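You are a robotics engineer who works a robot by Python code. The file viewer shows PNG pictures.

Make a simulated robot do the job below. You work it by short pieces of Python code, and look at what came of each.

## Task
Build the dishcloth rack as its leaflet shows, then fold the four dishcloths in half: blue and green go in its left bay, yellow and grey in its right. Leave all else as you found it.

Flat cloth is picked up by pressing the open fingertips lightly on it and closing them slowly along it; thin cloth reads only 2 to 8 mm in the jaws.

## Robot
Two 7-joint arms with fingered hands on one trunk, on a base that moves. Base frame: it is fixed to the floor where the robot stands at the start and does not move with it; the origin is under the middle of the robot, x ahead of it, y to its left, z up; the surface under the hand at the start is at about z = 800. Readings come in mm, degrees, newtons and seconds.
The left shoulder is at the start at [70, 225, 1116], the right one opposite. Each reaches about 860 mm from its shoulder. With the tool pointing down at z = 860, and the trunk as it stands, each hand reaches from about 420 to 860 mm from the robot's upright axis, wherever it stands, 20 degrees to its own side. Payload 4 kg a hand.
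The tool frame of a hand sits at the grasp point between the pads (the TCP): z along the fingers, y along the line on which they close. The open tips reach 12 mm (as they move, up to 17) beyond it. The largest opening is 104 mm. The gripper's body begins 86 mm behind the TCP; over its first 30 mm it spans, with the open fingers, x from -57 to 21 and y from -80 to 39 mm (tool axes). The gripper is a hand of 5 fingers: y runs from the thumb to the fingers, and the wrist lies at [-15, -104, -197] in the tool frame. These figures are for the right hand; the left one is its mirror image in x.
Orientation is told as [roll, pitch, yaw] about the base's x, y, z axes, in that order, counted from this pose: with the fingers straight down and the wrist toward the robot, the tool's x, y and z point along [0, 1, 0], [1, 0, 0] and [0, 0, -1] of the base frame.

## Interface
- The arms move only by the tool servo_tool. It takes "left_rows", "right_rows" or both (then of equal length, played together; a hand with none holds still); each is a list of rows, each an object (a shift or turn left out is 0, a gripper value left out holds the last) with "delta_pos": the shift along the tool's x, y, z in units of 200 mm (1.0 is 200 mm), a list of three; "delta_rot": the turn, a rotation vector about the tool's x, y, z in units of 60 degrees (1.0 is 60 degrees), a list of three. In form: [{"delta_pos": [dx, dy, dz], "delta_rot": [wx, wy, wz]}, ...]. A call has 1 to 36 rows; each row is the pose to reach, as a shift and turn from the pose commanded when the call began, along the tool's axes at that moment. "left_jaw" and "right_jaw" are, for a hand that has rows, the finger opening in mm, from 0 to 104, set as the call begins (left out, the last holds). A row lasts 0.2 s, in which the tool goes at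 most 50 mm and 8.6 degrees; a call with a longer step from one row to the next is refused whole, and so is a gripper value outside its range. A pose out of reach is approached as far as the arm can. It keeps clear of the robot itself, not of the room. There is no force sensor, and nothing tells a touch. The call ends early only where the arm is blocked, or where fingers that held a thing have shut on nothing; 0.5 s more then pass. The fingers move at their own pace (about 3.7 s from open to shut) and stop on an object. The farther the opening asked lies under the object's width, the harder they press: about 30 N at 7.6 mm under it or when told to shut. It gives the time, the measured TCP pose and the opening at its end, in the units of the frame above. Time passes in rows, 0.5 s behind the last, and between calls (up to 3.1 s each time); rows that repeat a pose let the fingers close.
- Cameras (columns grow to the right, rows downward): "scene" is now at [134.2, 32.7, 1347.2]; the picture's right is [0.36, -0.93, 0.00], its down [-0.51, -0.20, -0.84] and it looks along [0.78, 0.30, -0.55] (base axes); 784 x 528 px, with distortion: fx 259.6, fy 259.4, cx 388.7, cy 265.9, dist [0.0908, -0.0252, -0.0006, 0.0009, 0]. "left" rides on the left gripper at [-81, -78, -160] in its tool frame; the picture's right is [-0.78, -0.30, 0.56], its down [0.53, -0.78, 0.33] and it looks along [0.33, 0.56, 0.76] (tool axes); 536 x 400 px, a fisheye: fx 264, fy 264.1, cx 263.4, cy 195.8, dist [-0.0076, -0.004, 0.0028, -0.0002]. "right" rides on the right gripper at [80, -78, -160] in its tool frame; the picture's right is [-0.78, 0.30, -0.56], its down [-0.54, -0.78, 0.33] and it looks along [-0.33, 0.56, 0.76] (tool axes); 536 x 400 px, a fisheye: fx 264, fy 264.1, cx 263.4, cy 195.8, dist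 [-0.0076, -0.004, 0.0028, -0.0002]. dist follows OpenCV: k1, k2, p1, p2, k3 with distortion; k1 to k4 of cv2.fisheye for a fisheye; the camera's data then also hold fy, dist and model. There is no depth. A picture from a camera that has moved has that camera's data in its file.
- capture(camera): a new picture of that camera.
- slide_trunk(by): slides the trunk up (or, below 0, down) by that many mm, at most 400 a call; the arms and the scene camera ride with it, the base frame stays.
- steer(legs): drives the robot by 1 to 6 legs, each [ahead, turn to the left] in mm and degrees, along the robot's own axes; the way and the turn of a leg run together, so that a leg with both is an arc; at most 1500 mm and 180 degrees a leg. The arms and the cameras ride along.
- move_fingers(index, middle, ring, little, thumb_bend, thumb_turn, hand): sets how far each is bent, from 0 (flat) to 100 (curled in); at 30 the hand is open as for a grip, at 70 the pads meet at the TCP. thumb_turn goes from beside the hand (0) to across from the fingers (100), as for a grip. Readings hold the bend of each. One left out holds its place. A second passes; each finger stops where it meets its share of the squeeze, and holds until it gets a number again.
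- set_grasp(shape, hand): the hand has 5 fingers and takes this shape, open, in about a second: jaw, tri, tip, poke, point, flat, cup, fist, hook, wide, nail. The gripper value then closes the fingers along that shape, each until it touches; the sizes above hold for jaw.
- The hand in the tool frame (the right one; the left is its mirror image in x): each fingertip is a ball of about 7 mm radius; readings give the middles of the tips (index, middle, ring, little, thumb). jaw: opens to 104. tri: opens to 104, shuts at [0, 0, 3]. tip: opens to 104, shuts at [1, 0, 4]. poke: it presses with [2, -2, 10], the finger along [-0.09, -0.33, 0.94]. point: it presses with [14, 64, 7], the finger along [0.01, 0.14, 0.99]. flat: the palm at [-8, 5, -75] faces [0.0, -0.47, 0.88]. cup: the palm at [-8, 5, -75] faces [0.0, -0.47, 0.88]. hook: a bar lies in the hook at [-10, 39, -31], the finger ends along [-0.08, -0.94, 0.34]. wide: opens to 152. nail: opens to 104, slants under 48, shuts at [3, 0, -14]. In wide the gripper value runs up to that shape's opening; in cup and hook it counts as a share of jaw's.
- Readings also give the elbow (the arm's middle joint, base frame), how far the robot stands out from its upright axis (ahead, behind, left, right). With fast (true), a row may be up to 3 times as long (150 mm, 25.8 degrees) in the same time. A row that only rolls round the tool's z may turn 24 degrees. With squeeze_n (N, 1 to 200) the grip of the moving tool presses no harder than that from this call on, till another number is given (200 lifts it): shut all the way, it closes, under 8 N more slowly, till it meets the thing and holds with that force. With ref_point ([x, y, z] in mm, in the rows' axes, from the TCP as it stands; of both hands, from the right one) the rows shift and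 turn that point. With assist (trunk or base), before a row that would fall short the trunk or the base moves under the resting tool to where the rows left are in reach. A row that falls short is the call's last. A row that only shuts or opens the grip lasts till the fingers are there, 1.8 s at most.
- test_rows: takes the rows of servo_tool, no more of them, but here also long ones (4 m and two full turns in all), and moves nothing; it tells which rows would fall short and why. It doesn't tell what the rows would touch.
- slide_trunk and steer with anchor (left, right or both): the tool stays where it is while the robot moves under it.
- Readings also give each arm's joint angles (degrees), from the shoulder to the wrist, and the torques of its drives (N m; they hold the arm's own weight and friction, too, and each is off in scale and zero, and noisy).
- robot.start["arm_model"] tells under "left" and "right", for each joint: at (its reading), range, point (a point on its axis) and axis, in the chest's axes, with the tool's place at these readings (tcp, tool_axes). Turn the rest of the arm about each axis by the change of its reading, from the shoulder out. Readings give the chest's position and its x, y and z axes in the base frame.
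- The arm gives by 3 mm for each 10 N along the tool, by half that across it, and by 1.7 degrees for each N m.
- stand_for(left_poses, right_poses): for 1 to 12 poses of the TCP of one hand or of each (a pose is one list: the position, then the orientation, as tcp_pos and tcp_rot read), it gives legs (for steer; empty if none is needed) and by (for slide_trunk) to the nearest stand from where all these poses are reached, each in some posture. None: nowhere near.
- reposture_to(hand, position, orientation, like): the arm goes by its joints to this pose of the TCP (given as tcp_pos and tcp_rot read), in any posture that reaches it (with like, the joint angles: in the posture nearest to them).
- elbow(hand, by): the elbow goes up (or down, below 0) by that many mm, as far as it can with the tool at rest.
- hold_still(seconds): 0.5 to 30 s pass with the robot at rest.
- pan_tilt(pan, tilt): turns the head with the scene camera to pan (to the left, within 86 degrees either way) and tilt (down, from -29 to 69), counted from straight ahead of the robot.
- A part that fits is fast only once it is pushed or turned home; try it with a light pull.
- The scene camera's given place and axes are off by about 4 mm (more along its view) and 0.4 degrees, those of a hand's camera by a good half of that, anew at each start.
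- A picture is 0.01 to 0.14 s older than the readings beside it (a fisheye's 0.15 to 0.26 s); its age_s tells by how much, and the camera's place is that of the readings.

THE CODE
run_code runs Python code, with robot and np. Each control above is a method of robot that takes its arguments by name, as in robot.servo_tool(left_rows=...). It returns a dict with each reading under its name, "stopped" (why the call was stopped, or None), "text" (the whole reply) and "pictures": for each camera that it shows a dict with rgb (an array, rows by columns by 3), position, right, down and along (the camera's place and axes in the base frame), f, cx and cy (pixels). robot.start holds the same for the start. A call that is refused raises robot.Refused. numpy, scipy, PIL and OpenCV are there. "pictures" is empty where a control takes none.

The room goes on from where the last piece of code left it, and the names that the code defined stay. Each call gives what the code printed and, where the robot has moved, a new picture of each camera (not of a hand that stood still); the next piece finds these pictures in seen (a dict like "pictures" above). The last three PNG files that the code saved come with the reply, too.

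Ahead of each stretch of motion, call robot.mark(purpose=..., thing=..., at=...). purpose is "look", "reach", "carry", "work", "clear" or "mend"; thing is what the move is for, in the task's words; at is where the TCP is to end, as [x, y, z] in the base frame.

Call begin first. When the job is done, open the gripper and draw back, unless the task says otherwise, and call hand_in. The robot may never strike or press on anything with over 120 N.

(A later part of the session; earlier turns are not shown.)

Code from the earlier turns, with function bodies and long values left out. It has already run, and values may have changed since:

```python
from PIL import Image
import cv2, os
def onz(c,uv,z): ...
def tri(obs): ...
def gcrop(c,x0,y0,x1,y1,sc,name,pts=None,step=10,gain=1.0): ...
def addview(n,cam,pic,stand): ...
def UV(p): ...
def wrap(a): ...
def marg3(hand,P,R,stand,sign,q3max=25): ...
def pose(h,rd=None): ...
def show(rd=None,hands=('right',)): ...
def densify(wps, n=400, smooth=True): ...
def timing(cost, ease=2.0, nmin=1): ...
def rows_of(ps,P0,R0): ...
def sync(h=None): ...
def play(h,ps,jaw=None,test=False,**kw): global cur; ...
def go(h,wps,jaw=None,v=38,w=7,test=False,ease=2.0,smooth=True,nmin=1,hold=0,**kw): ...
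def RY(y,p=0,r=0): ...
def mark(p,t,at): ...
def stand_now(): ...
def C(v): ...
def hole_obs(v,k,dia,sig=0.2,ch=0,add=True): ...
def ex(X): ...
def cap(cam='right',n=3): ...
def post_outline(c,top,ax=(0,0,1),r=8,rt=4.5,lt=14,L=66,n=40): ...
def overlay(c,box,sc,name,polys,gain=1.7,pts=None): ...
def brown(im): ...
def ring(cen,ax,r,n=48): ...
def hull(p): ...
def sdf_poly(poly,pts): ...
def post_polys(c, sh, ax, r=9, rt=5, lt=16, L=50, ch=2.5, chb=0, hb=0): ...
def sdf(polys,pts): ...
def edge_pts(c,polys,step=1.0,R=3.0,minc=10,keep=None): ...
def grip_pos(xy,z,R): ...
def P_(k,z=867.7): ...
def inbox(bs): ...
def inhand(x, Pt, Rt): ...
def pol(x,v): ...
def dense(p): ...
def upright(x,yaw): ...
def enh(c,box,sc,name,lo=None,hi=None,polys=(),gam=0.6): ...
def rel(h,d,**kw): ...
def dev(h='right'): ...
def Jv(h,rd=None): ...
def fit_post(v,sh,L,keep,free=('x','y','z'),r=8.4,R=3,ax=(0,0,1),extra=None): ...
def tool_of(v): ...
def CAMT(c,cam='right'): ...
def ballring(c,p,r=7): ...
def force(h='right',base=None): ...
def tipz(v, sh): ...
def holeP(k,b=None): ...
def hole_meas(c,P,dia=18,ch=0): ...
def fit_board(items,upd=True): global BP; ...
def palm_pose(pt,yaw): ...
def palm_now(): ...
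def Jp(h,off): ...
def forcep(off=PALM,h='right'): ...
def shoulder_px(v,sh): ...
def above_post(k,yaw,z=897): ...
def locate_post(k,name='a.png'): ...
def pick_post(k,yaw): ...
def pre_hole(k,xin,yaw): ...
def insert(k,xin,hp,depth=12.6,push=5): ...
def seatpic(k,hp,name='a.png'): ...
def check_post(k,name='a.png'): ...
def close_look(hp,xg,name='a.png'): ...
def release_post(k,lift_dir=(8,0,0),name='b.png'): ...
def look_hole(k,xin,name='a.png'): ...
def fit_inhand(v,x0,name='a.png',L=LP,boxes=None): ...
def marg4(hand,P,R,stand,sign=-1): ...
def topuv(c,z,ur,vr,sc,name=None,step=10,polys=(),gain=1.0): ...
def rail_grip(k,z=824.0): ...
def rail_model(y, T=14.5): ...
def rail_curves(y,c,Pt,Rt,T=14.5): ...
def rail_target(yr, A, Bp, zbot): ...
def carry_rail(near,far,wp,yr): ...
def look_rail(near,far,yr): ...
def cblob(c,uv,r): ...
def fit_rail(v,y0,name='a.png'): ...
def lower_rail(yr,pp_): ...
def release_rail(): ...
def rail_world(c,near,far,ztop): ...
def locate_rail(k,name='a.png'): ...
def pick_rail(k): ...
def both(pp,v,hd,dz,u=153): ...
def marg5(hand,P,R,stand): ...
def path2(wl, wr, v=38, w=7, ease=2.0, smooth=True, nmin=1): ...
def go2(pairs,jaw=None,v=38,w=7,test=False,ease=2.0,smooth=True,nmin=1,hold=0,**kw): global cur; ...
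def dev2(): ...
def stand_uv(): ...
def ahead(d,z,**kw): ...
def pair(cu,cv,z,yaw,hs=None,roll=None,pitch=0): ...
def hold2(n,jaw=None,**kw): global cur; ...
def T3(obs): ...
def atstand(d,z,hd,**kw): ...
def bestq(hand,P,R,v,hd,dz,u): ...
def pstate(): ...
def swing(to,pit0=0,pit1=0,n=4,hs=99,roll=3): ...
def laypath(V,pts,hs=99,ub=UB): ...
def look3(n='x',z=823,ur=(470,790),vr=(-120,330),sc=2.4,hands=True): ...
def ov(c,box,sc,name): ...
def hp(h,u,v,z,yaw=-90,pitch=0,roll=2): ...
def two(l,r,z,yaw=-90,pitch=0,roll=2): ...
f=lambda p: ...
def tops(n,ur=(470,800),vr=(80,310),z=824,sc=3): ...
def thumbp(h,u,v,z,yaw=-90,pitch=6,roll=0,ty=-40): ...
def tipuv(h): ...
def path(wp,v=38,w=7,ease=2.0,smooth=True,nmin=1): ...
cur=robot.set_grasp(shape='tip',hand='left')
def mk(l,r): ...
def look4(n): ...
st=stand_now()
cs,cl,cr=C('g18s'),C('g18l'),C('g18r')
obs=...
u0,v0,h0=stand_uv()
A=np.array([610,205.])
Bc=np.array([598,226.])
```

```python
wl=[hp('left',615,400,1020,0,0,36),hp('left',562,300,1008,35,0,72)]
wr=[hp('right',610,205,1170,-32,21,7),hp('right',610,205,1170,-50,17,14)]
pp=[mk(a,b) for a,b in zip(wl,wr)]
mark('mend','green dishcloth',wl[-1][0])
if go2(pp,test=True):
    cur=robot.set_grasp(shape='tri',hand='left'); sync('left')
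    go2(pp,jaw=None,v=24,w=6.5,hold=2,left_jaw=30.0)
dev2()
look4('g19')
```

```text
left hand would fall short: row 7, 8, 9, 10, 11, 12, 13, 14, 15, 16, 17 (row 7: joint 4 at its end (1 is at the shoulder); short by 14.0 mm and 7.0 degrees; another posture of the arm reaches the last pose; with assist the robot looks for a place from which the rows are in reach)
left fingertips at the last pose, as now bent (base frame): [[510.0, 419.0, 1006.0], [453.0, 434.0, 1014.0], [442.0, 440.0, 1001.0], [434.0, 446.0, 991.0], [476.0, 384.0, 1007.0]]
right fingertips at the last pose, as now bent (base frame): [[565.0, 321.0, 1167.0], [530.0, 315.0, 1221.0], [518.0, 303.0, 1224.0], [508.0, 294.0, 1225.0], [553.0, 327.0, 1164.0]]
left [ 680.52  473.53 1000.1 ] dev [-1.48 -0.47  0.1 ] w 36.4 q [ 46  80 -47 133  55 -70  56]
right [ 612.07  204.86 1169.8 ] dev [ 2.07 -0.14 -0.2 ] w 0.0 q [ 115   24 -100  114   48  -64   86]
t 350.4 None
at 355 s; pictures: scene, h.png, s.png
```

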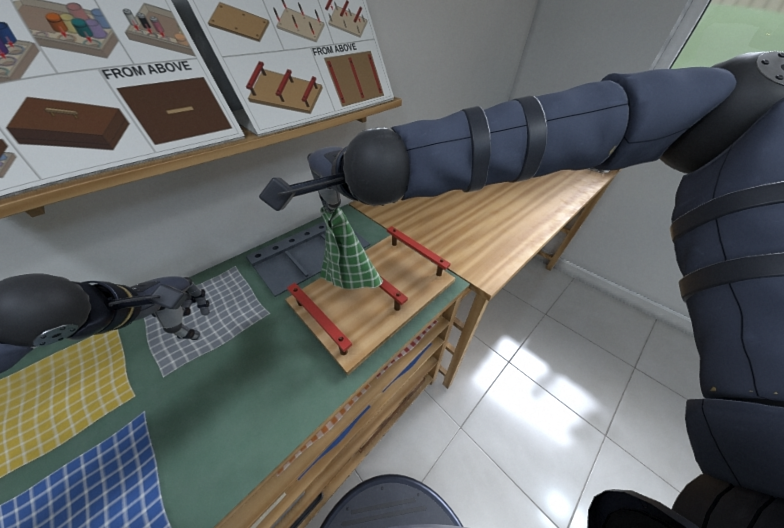

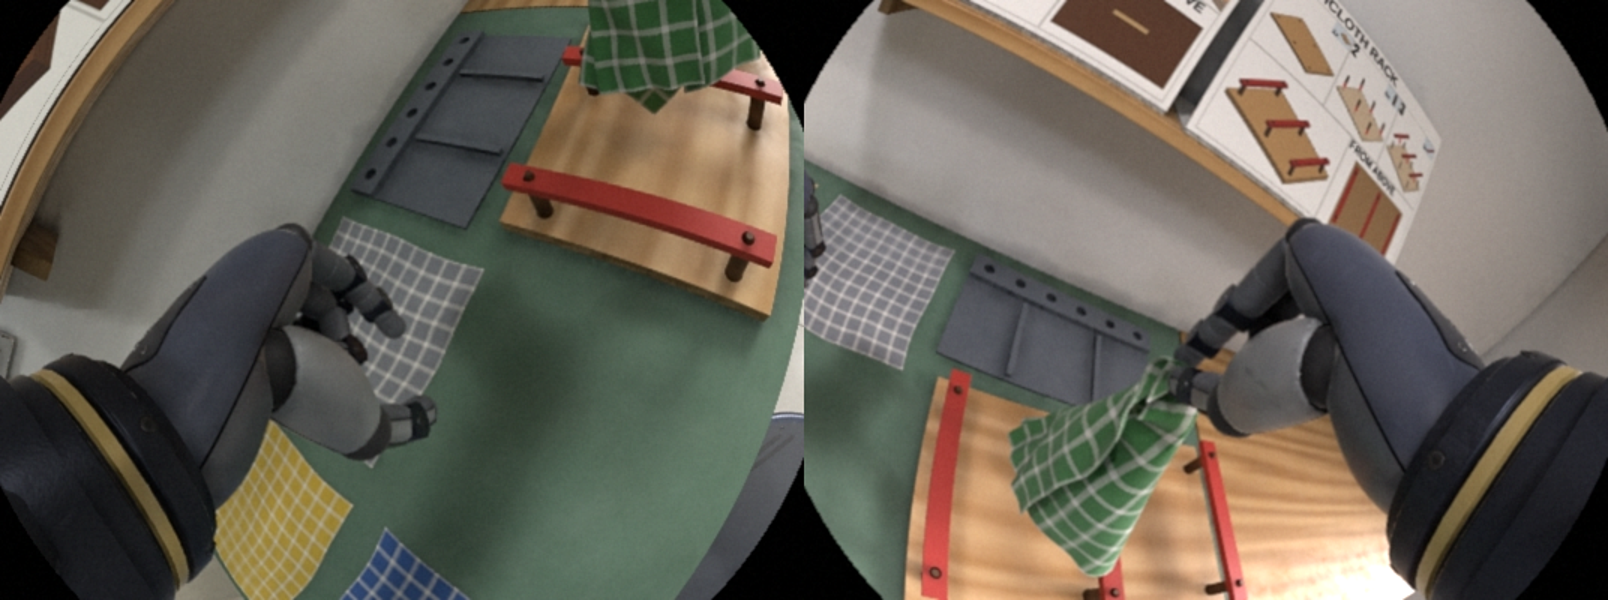

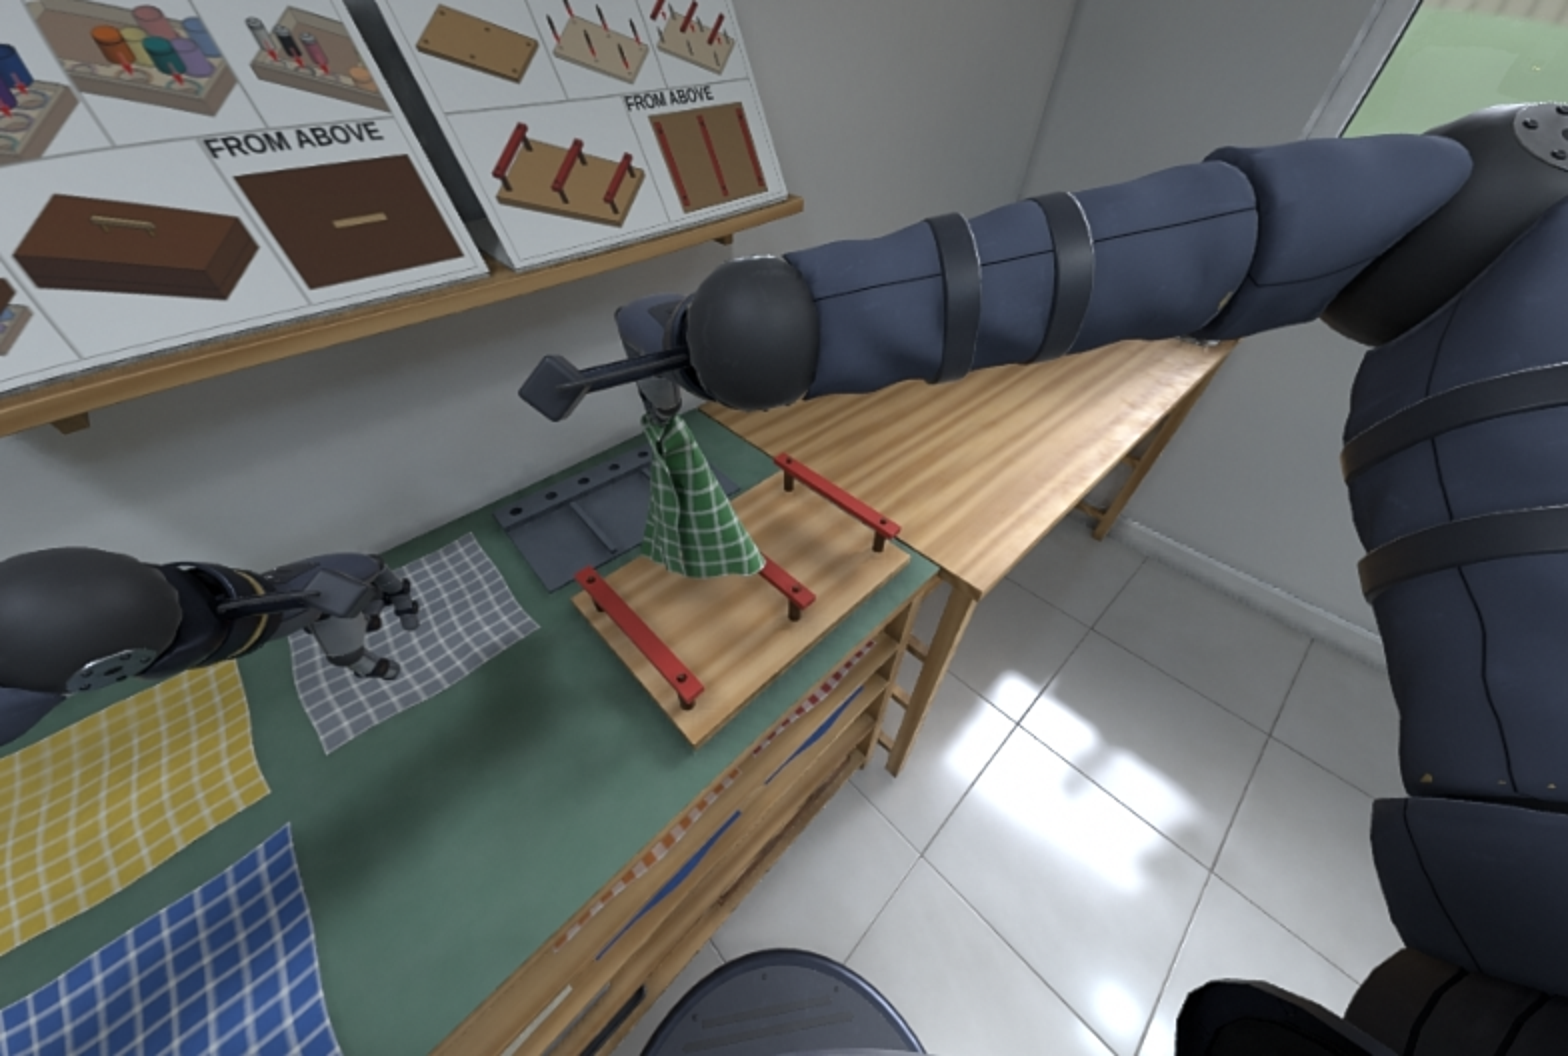

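```python
wl=[hp('left',650,360,985,-25,0,8),hp('left',590,305,992,5,0,38),hp('left',566,290,1002,35,0,72)]
wr=[hp('right',610,205,1170,-27,22,5),hp('right',610,205,1170,-38,20,9),hp('right',610,205,1170,-50,17,14)]
pp=[mk(a,b) for a,b in zip(wl,wr)]
grab=[mk(hp('left',612,229,988,35,0,72),wr[-1])]
spread=[mk(hp('left',680,262,1010,-5,0,60),hp('right',590,210,1165,-35,14,10)),mk(hp('left',722,250,1070,-50,0,35),hp('right',560,215,1155,-15,10,5)),mk(hp('left',729,230,1135,-90,0,5),hp('right',546,230,1140,0,5,0))]
go2(pp+grab,test=True); go2(pp+grab+spread,test=True)
```

```text
every row is in reach
every row is in reach
at 355 s; pictures: scene
```

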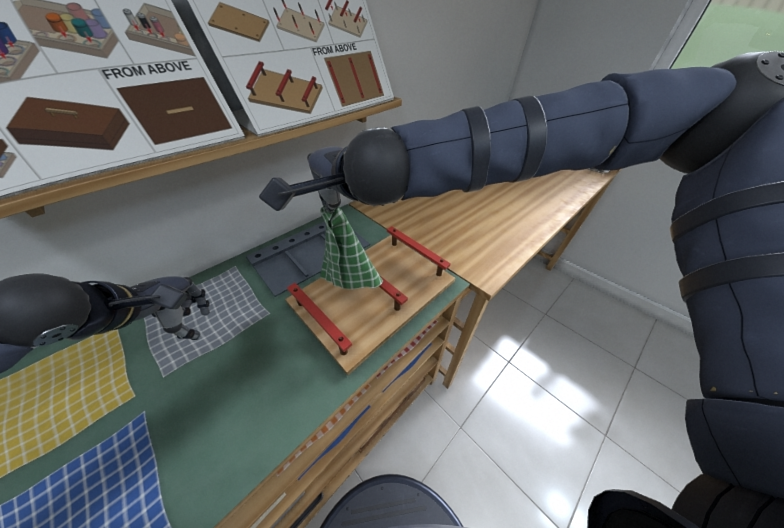

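```python
mark('mend','green dishcloth',wl[-1][0])
cur=robot.set_grasp(shape='tri',hand='left'); sync('left')
go2(pp,v=24,w=6.5,hold=2,left_jaw=30.0)
dev2(); print(cur['left_fingertips'],cur['left_elbow'])
st=stand_now()
for cam in('scene','left','right'): addview('g20'+cam[0],cam,cap(cam,1),st)
gcrop(C('g20s'),280,180,410,320,7,'a.png',gain=1.3)
gcrop(C('g20r'),80,200,320,400,4,'b.png',gain=1.4)
gcrop(C('g20l'),230,80,480,330,4,'c.png',gain=1.4)
```

```text
left [ 565.8   289.58 1002.  ] dev [-0.2  -0.42 -0.  ] w 28.8 q [  16   19  -62  131  -53 -101  142]
right [ 611.99  204.47 1169.4 ] dev [ 1.99 -0.53 -0.6 ] w 0.0 q [114  15 -96 107  57 -86 112]
t 361.4 None
[[-8.6, 21.5, 4.0], [8.8, 21.6, 3.6], [24.9, -6.5, -55.4], [35.2, -7.5, -62.4], [-0.3, -23.0, 2.7]] [325.0, 730.0, 915.0]
at 362 s; pictures: scene, right, left, a.png, b.png, c.png
```

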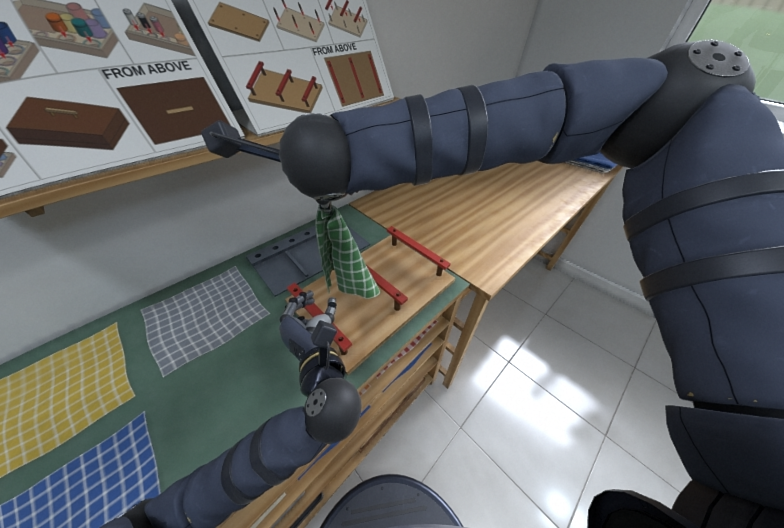

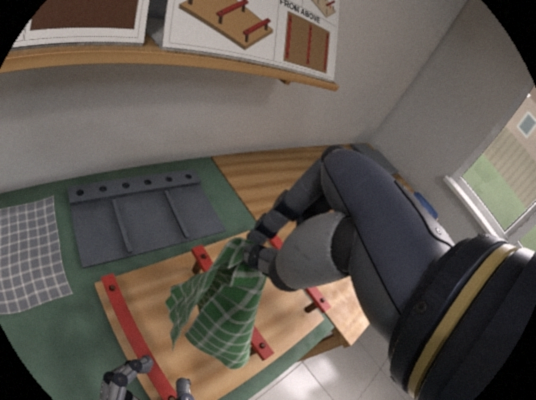

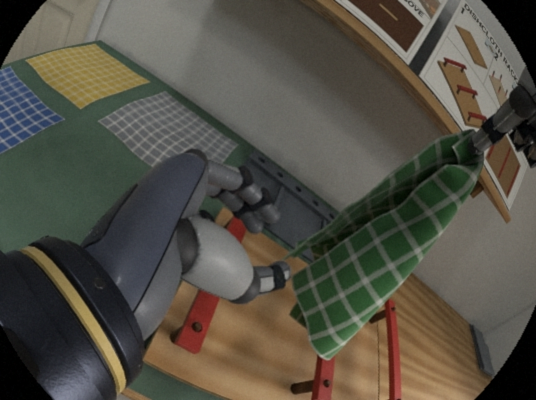

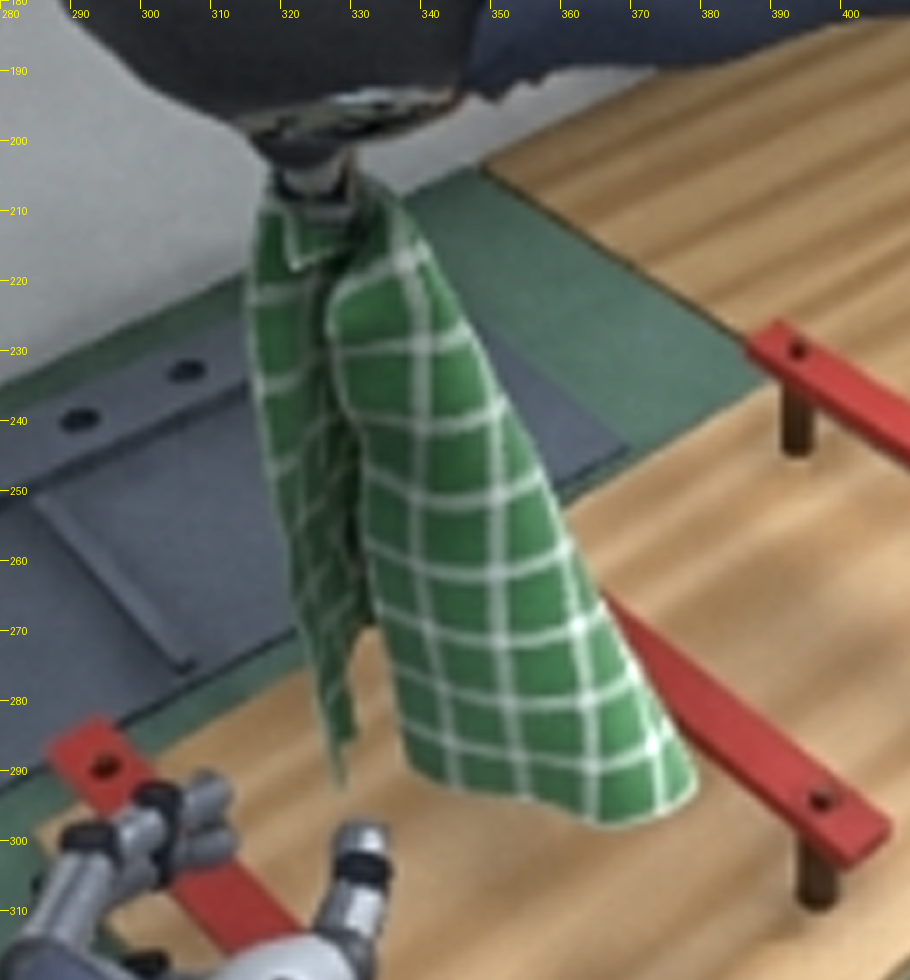

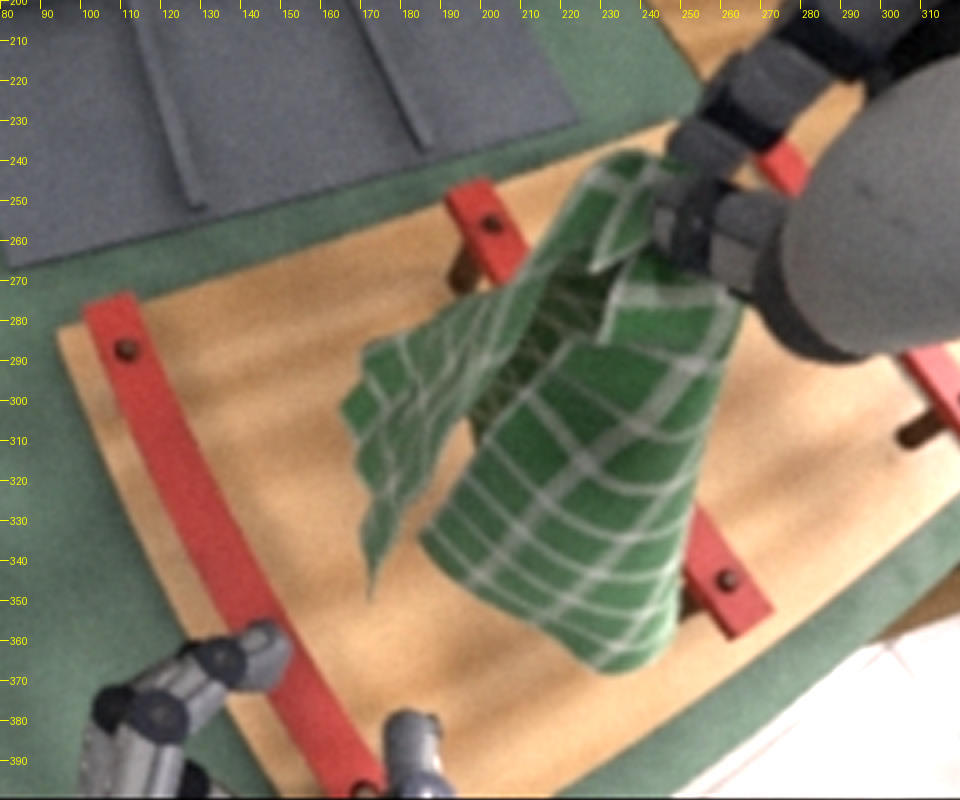

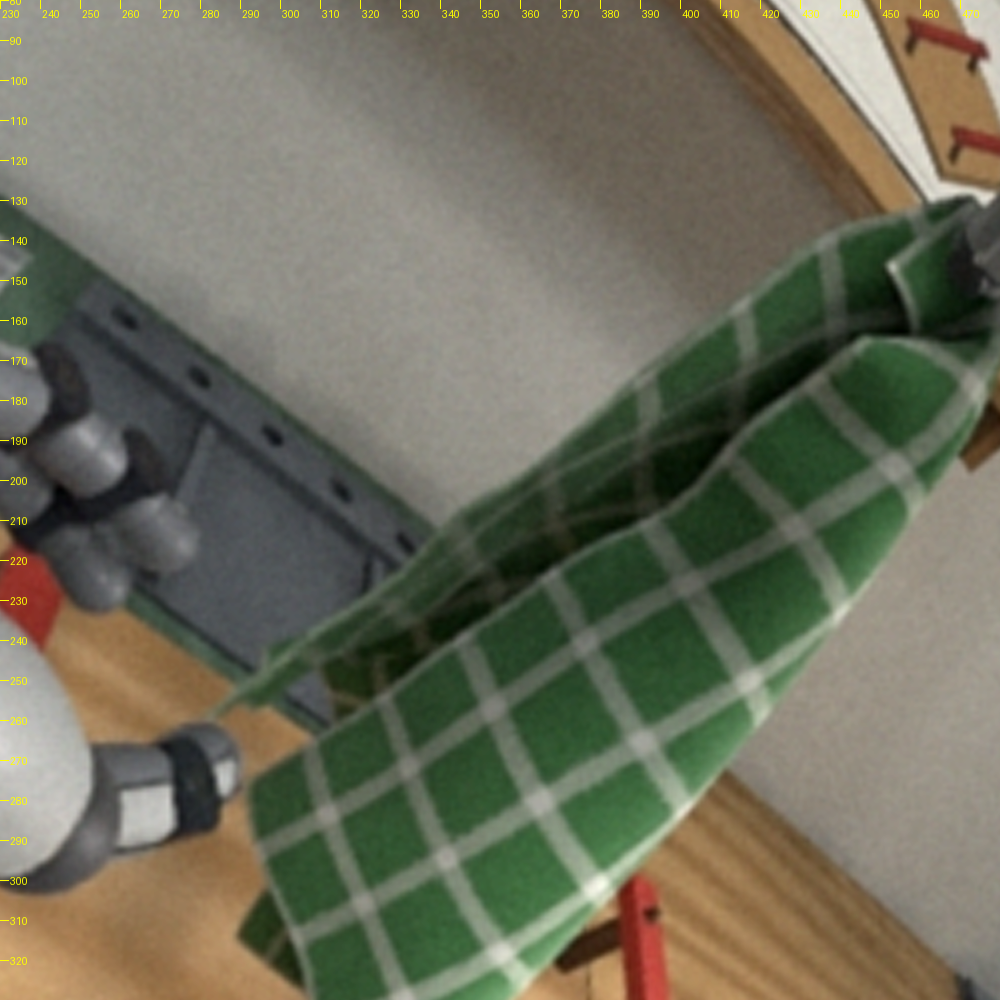

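```python
cs,cl,cr=C('g20s'),C('g20l'),C('g20r')
obs=dict(B=[(cs,(328.6,292)),(cl,(282,260.5)),(cr,(172,350))],D=[(cs,(338.3,289.3)),(cl,(291.5,276)),(cr,(184.5,334))],B1=[(cs,(327.3,283)),(cr,(169.7,333))])
for n,o in obs.items():
    P,e=tri(o); print(n,UV(P),np.round(e,1))
ims=[]
for k in range(4):
    ims.append(cv2.resize(np.clip(cap('right',1)['rgb'][270:400,110:260]*1.3,0,255).astype(np.uint8),None,fx=3,fy=3,interpolation=cv2.INTER_CUBIC))
Image.fromarray(np.hstack(ims)).save('a.png')
print(tipuv('left'))
```

```text
B [592.13 256.22 969.77] [ 0.6  1.2  0.3 -0.4 -0.  -0.2]
D [607.08 224.24 942.67] [ 0.4 -0.   0.5  0.3 -0.9  0.1]
B1 [611.24 248.73 980.17] [-1.   0.7  0.7 -0.2]
[[ 587.11  296.63 1008.95]
 [ 583.91  301.38  992.52]
 [ 525.85  335.3   995.33]
 [ 519.39  342.78  987.68]
 [ 548.49  274.21 1001.46]]
at 362 s; pictures: a.png
```

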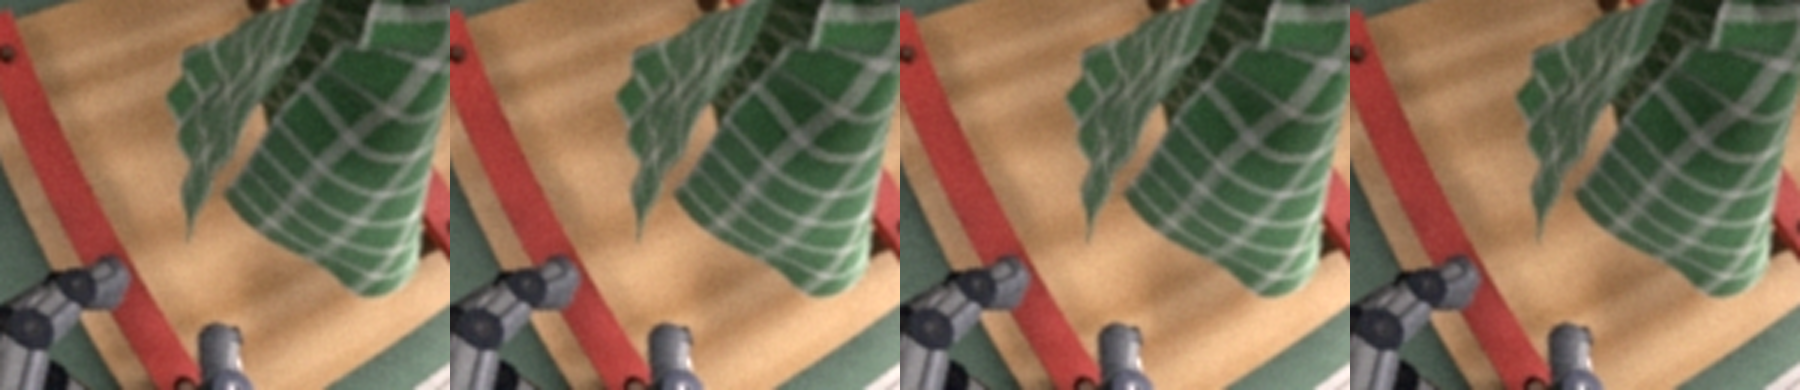

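```python
G=hp('left',606,247,990,42,0,74)
mark('mend','green dishcloth',G[0])
go('left',[G],v=12,hold=2)
print(tipuv('left')[[0,1,4]])
st=stand_now()
for cam in('scene','left','right'): addview('g21'+cam[0],cam,cap(cam,1),st)
gcrop(C('g21s'),280,230,410,330,7,'a.png',gain=1.3)
gcrop(C('g21r'),80,260,260,400,5,'b.png',gain=1.4)
gcrop(C('g21l'),200,150,400,330,5,'c.png',gain=1.4)
```

```text
[[625.93 256.44 996.63]
 [622.51 260.33 980.01]
 [590.53 229.22 989.08]]
at 364 s; pictures: scene, left, a.png, b.png, c.png
```

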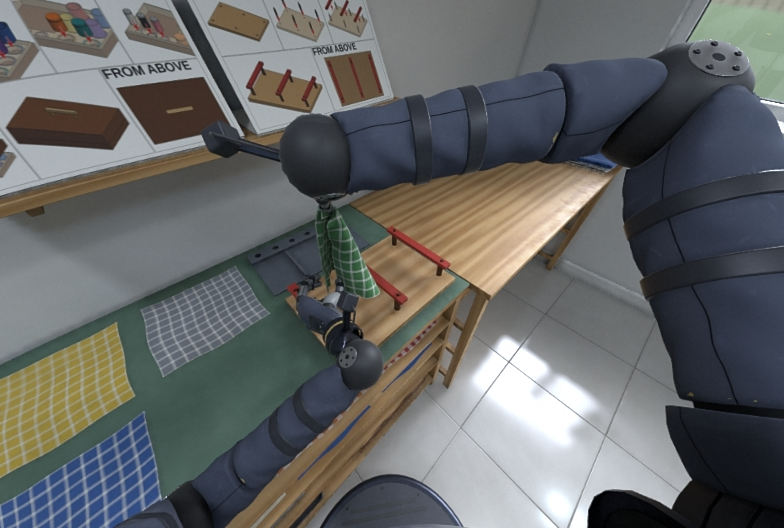

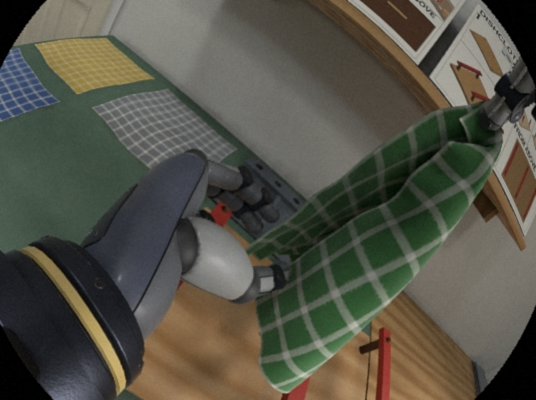

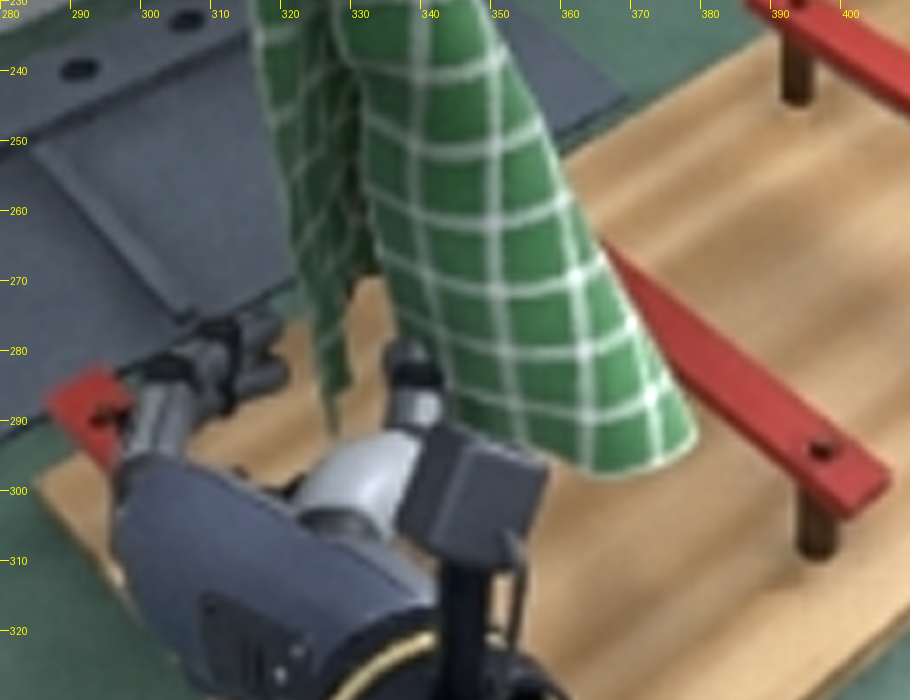

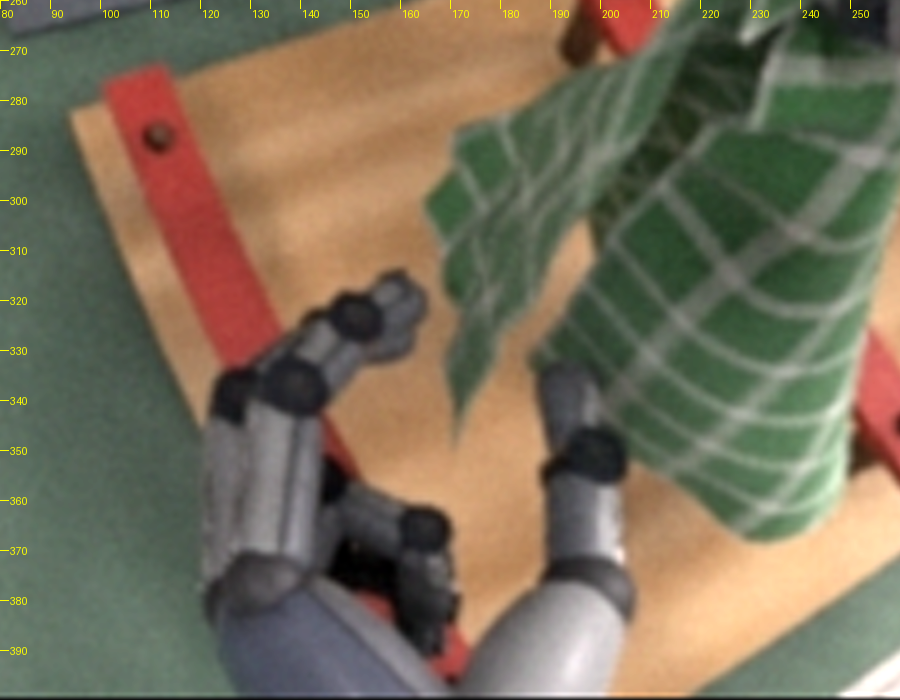

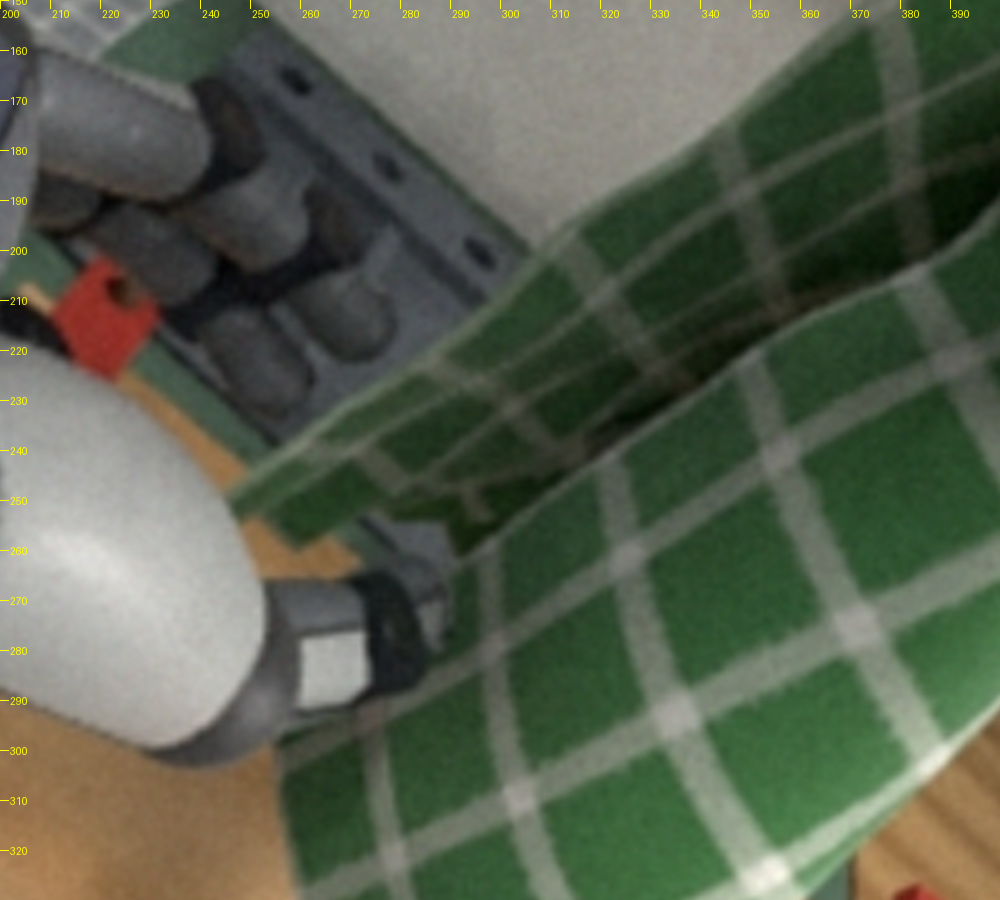

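```python
go('left',[G],jaw=0,hold=5,squeeze_n=20)
print(cur['left_grip_width'],cur['left_fingertips'],cur['stopped'])
spread=[mk(hp('left',676,260,1014,0,0,60),hp('right',590,210,1163,-35,14,10)),mk(hp('left',716,248,1072,-48,0,35),hp('right',560,215,1153,-15,10,5)),mk(hp('left',728,225,1125,-90,0,5),hp('right',546,225,1128,0,5,0))]
print([round(np.linalg.norm(p['left'][0]-p['right'][0])) for p in spread])
mark('mend','green dishcloth',spread[-1]['left'][0])
if go2(spread,test=True): go2(spread,v=20,w=6.5,hold=3)
dev2()
look4('g22')
```

```text
0.0 [[-5.6, 6.5, 5.1], [10.5, 5.2, 5.8], [23.8, -6.9, -63.1], [36.3, -8.0, -68.3], [2.9, -4.4, 3.3]] None
[179, 179, 182]
every row is in reach
left [ 725.75  224.28 1125.  ] dev [-2.25 -0.72 -0.  ] w 0.0 q [ 84  32 -59  73  90 -80 -14]
right [ 549.13  224.59 1127.9 ] dev [ 3.13 -0.41 -0.1 ] w 0.0 q [111  29 -95 114  75 -61  57]
t 372.6 None
at 374 s; pictures: scene, right, left, h.png, s.png
```

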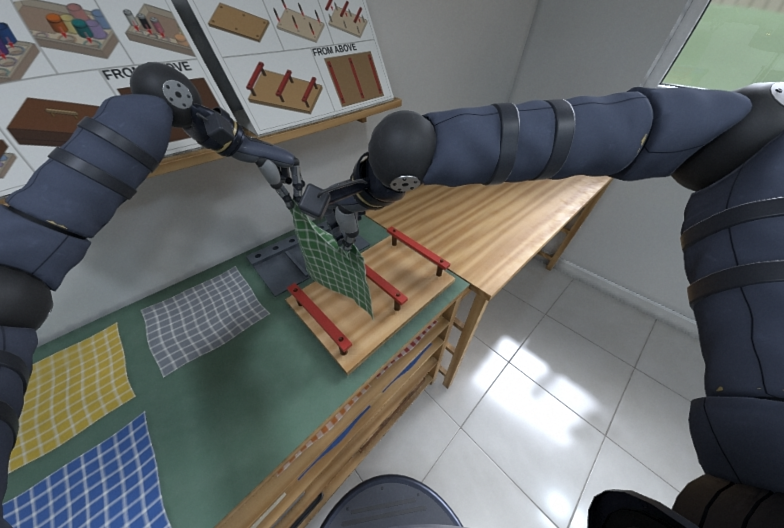

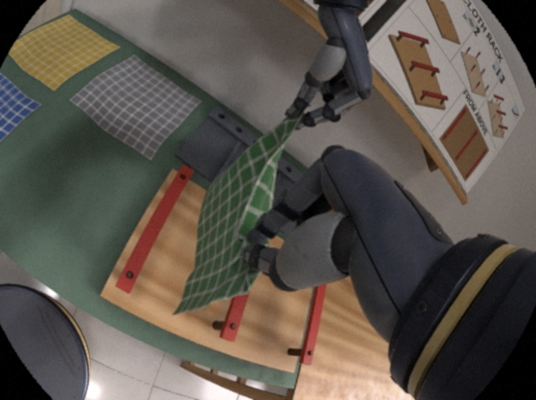

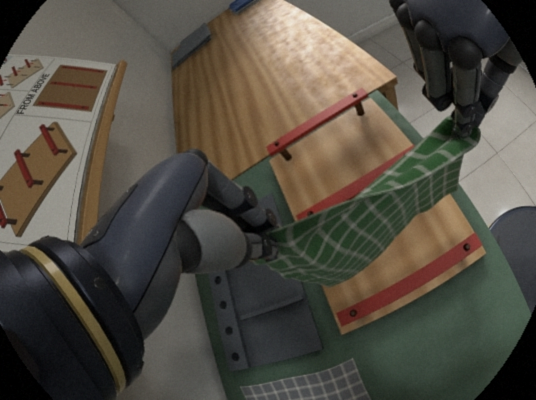

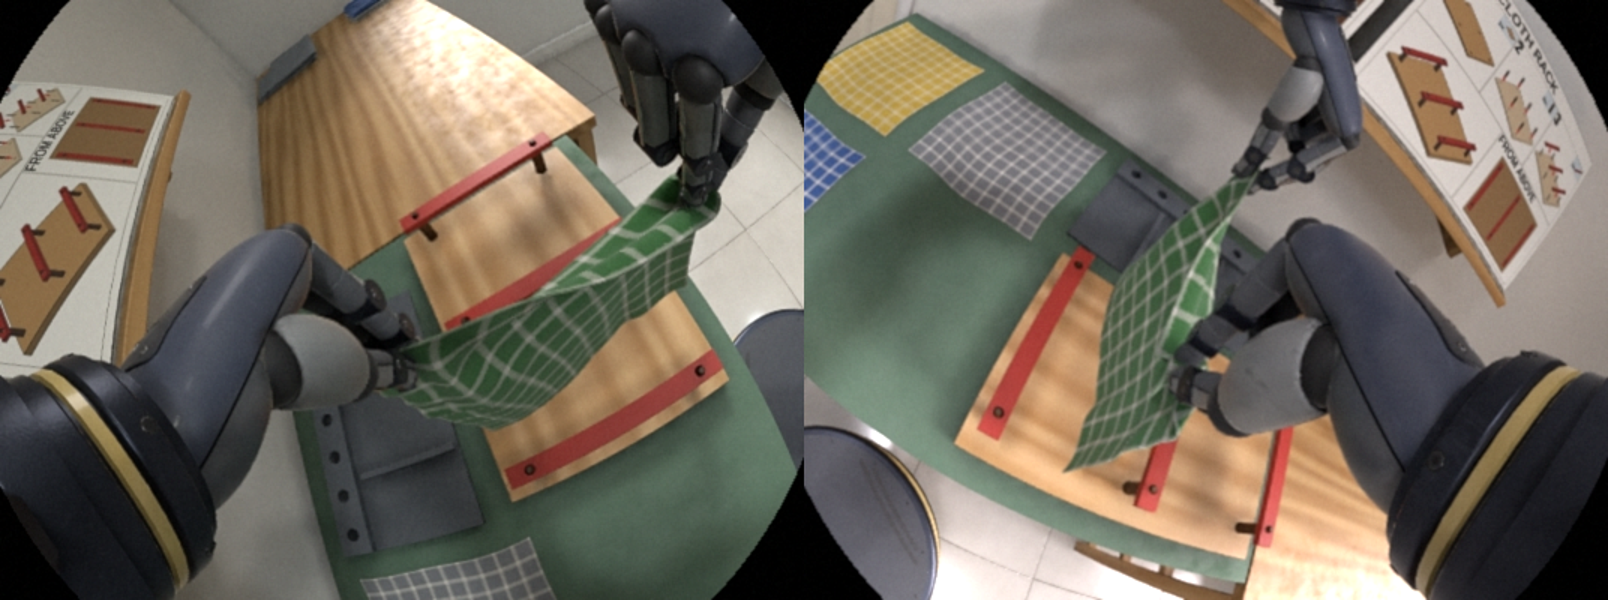

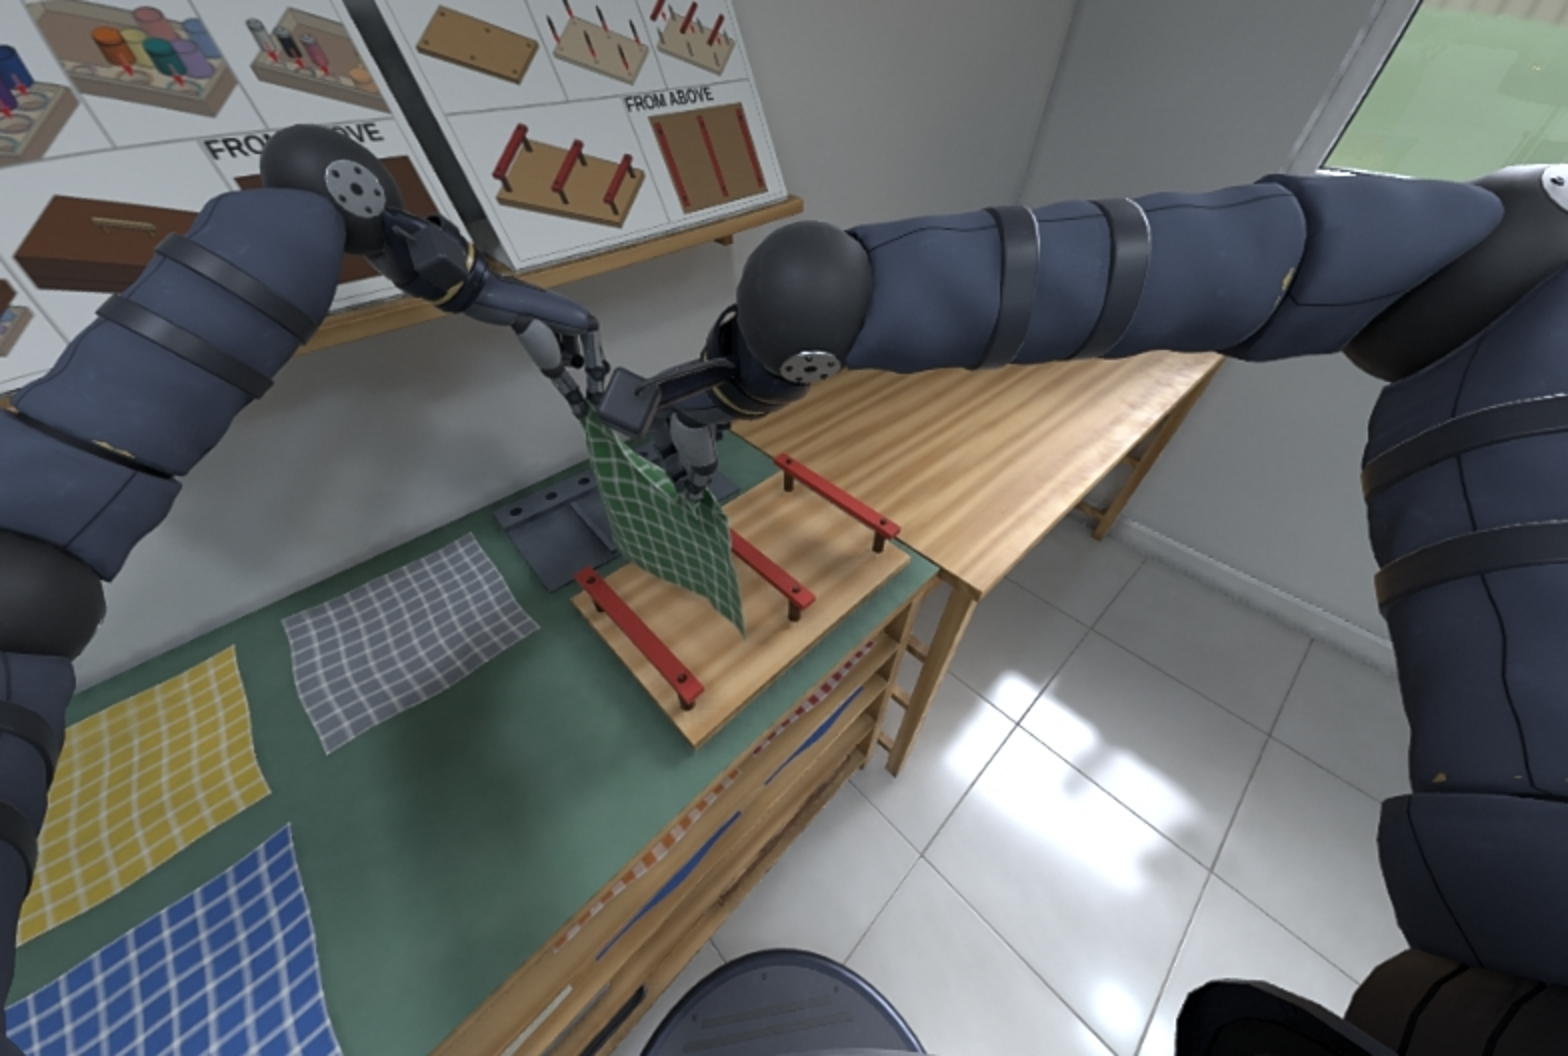

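```python
print(cur['left_fingertips'],cur['right_fingertips'])
st=stand_now()
for cam in('scene','left','right'): addview('g23'+cam[0],cam,cap(cam,1),st)
gcrop(C('g23s'),270,190,400,330,7,'a.png',gain=1.3)
gcrop(C('g23r'),150,90,330,330,4,'b.png',gain=1.4)
gcrop(C('g23l'),230,100,500,300,4,'c.png',gain=1.4)
```

```text
[[-6.9, 6.0, 5.4], [8.8, 7.4, 7.1], [24.6, -4.0, -65.9], [37.6, -5.8, -71.1], [4.3, -3.4, 3.6]] [[2.0, 2.9, 4.4], [-9.2, -2.6, -57.8], [-25.4, -3.8, -66.7], [-37.7, -6.0, -71.9], [-1.8, -9.5, 3.1]]
at 374 s; pictures: a.png, b.png, c.png
```

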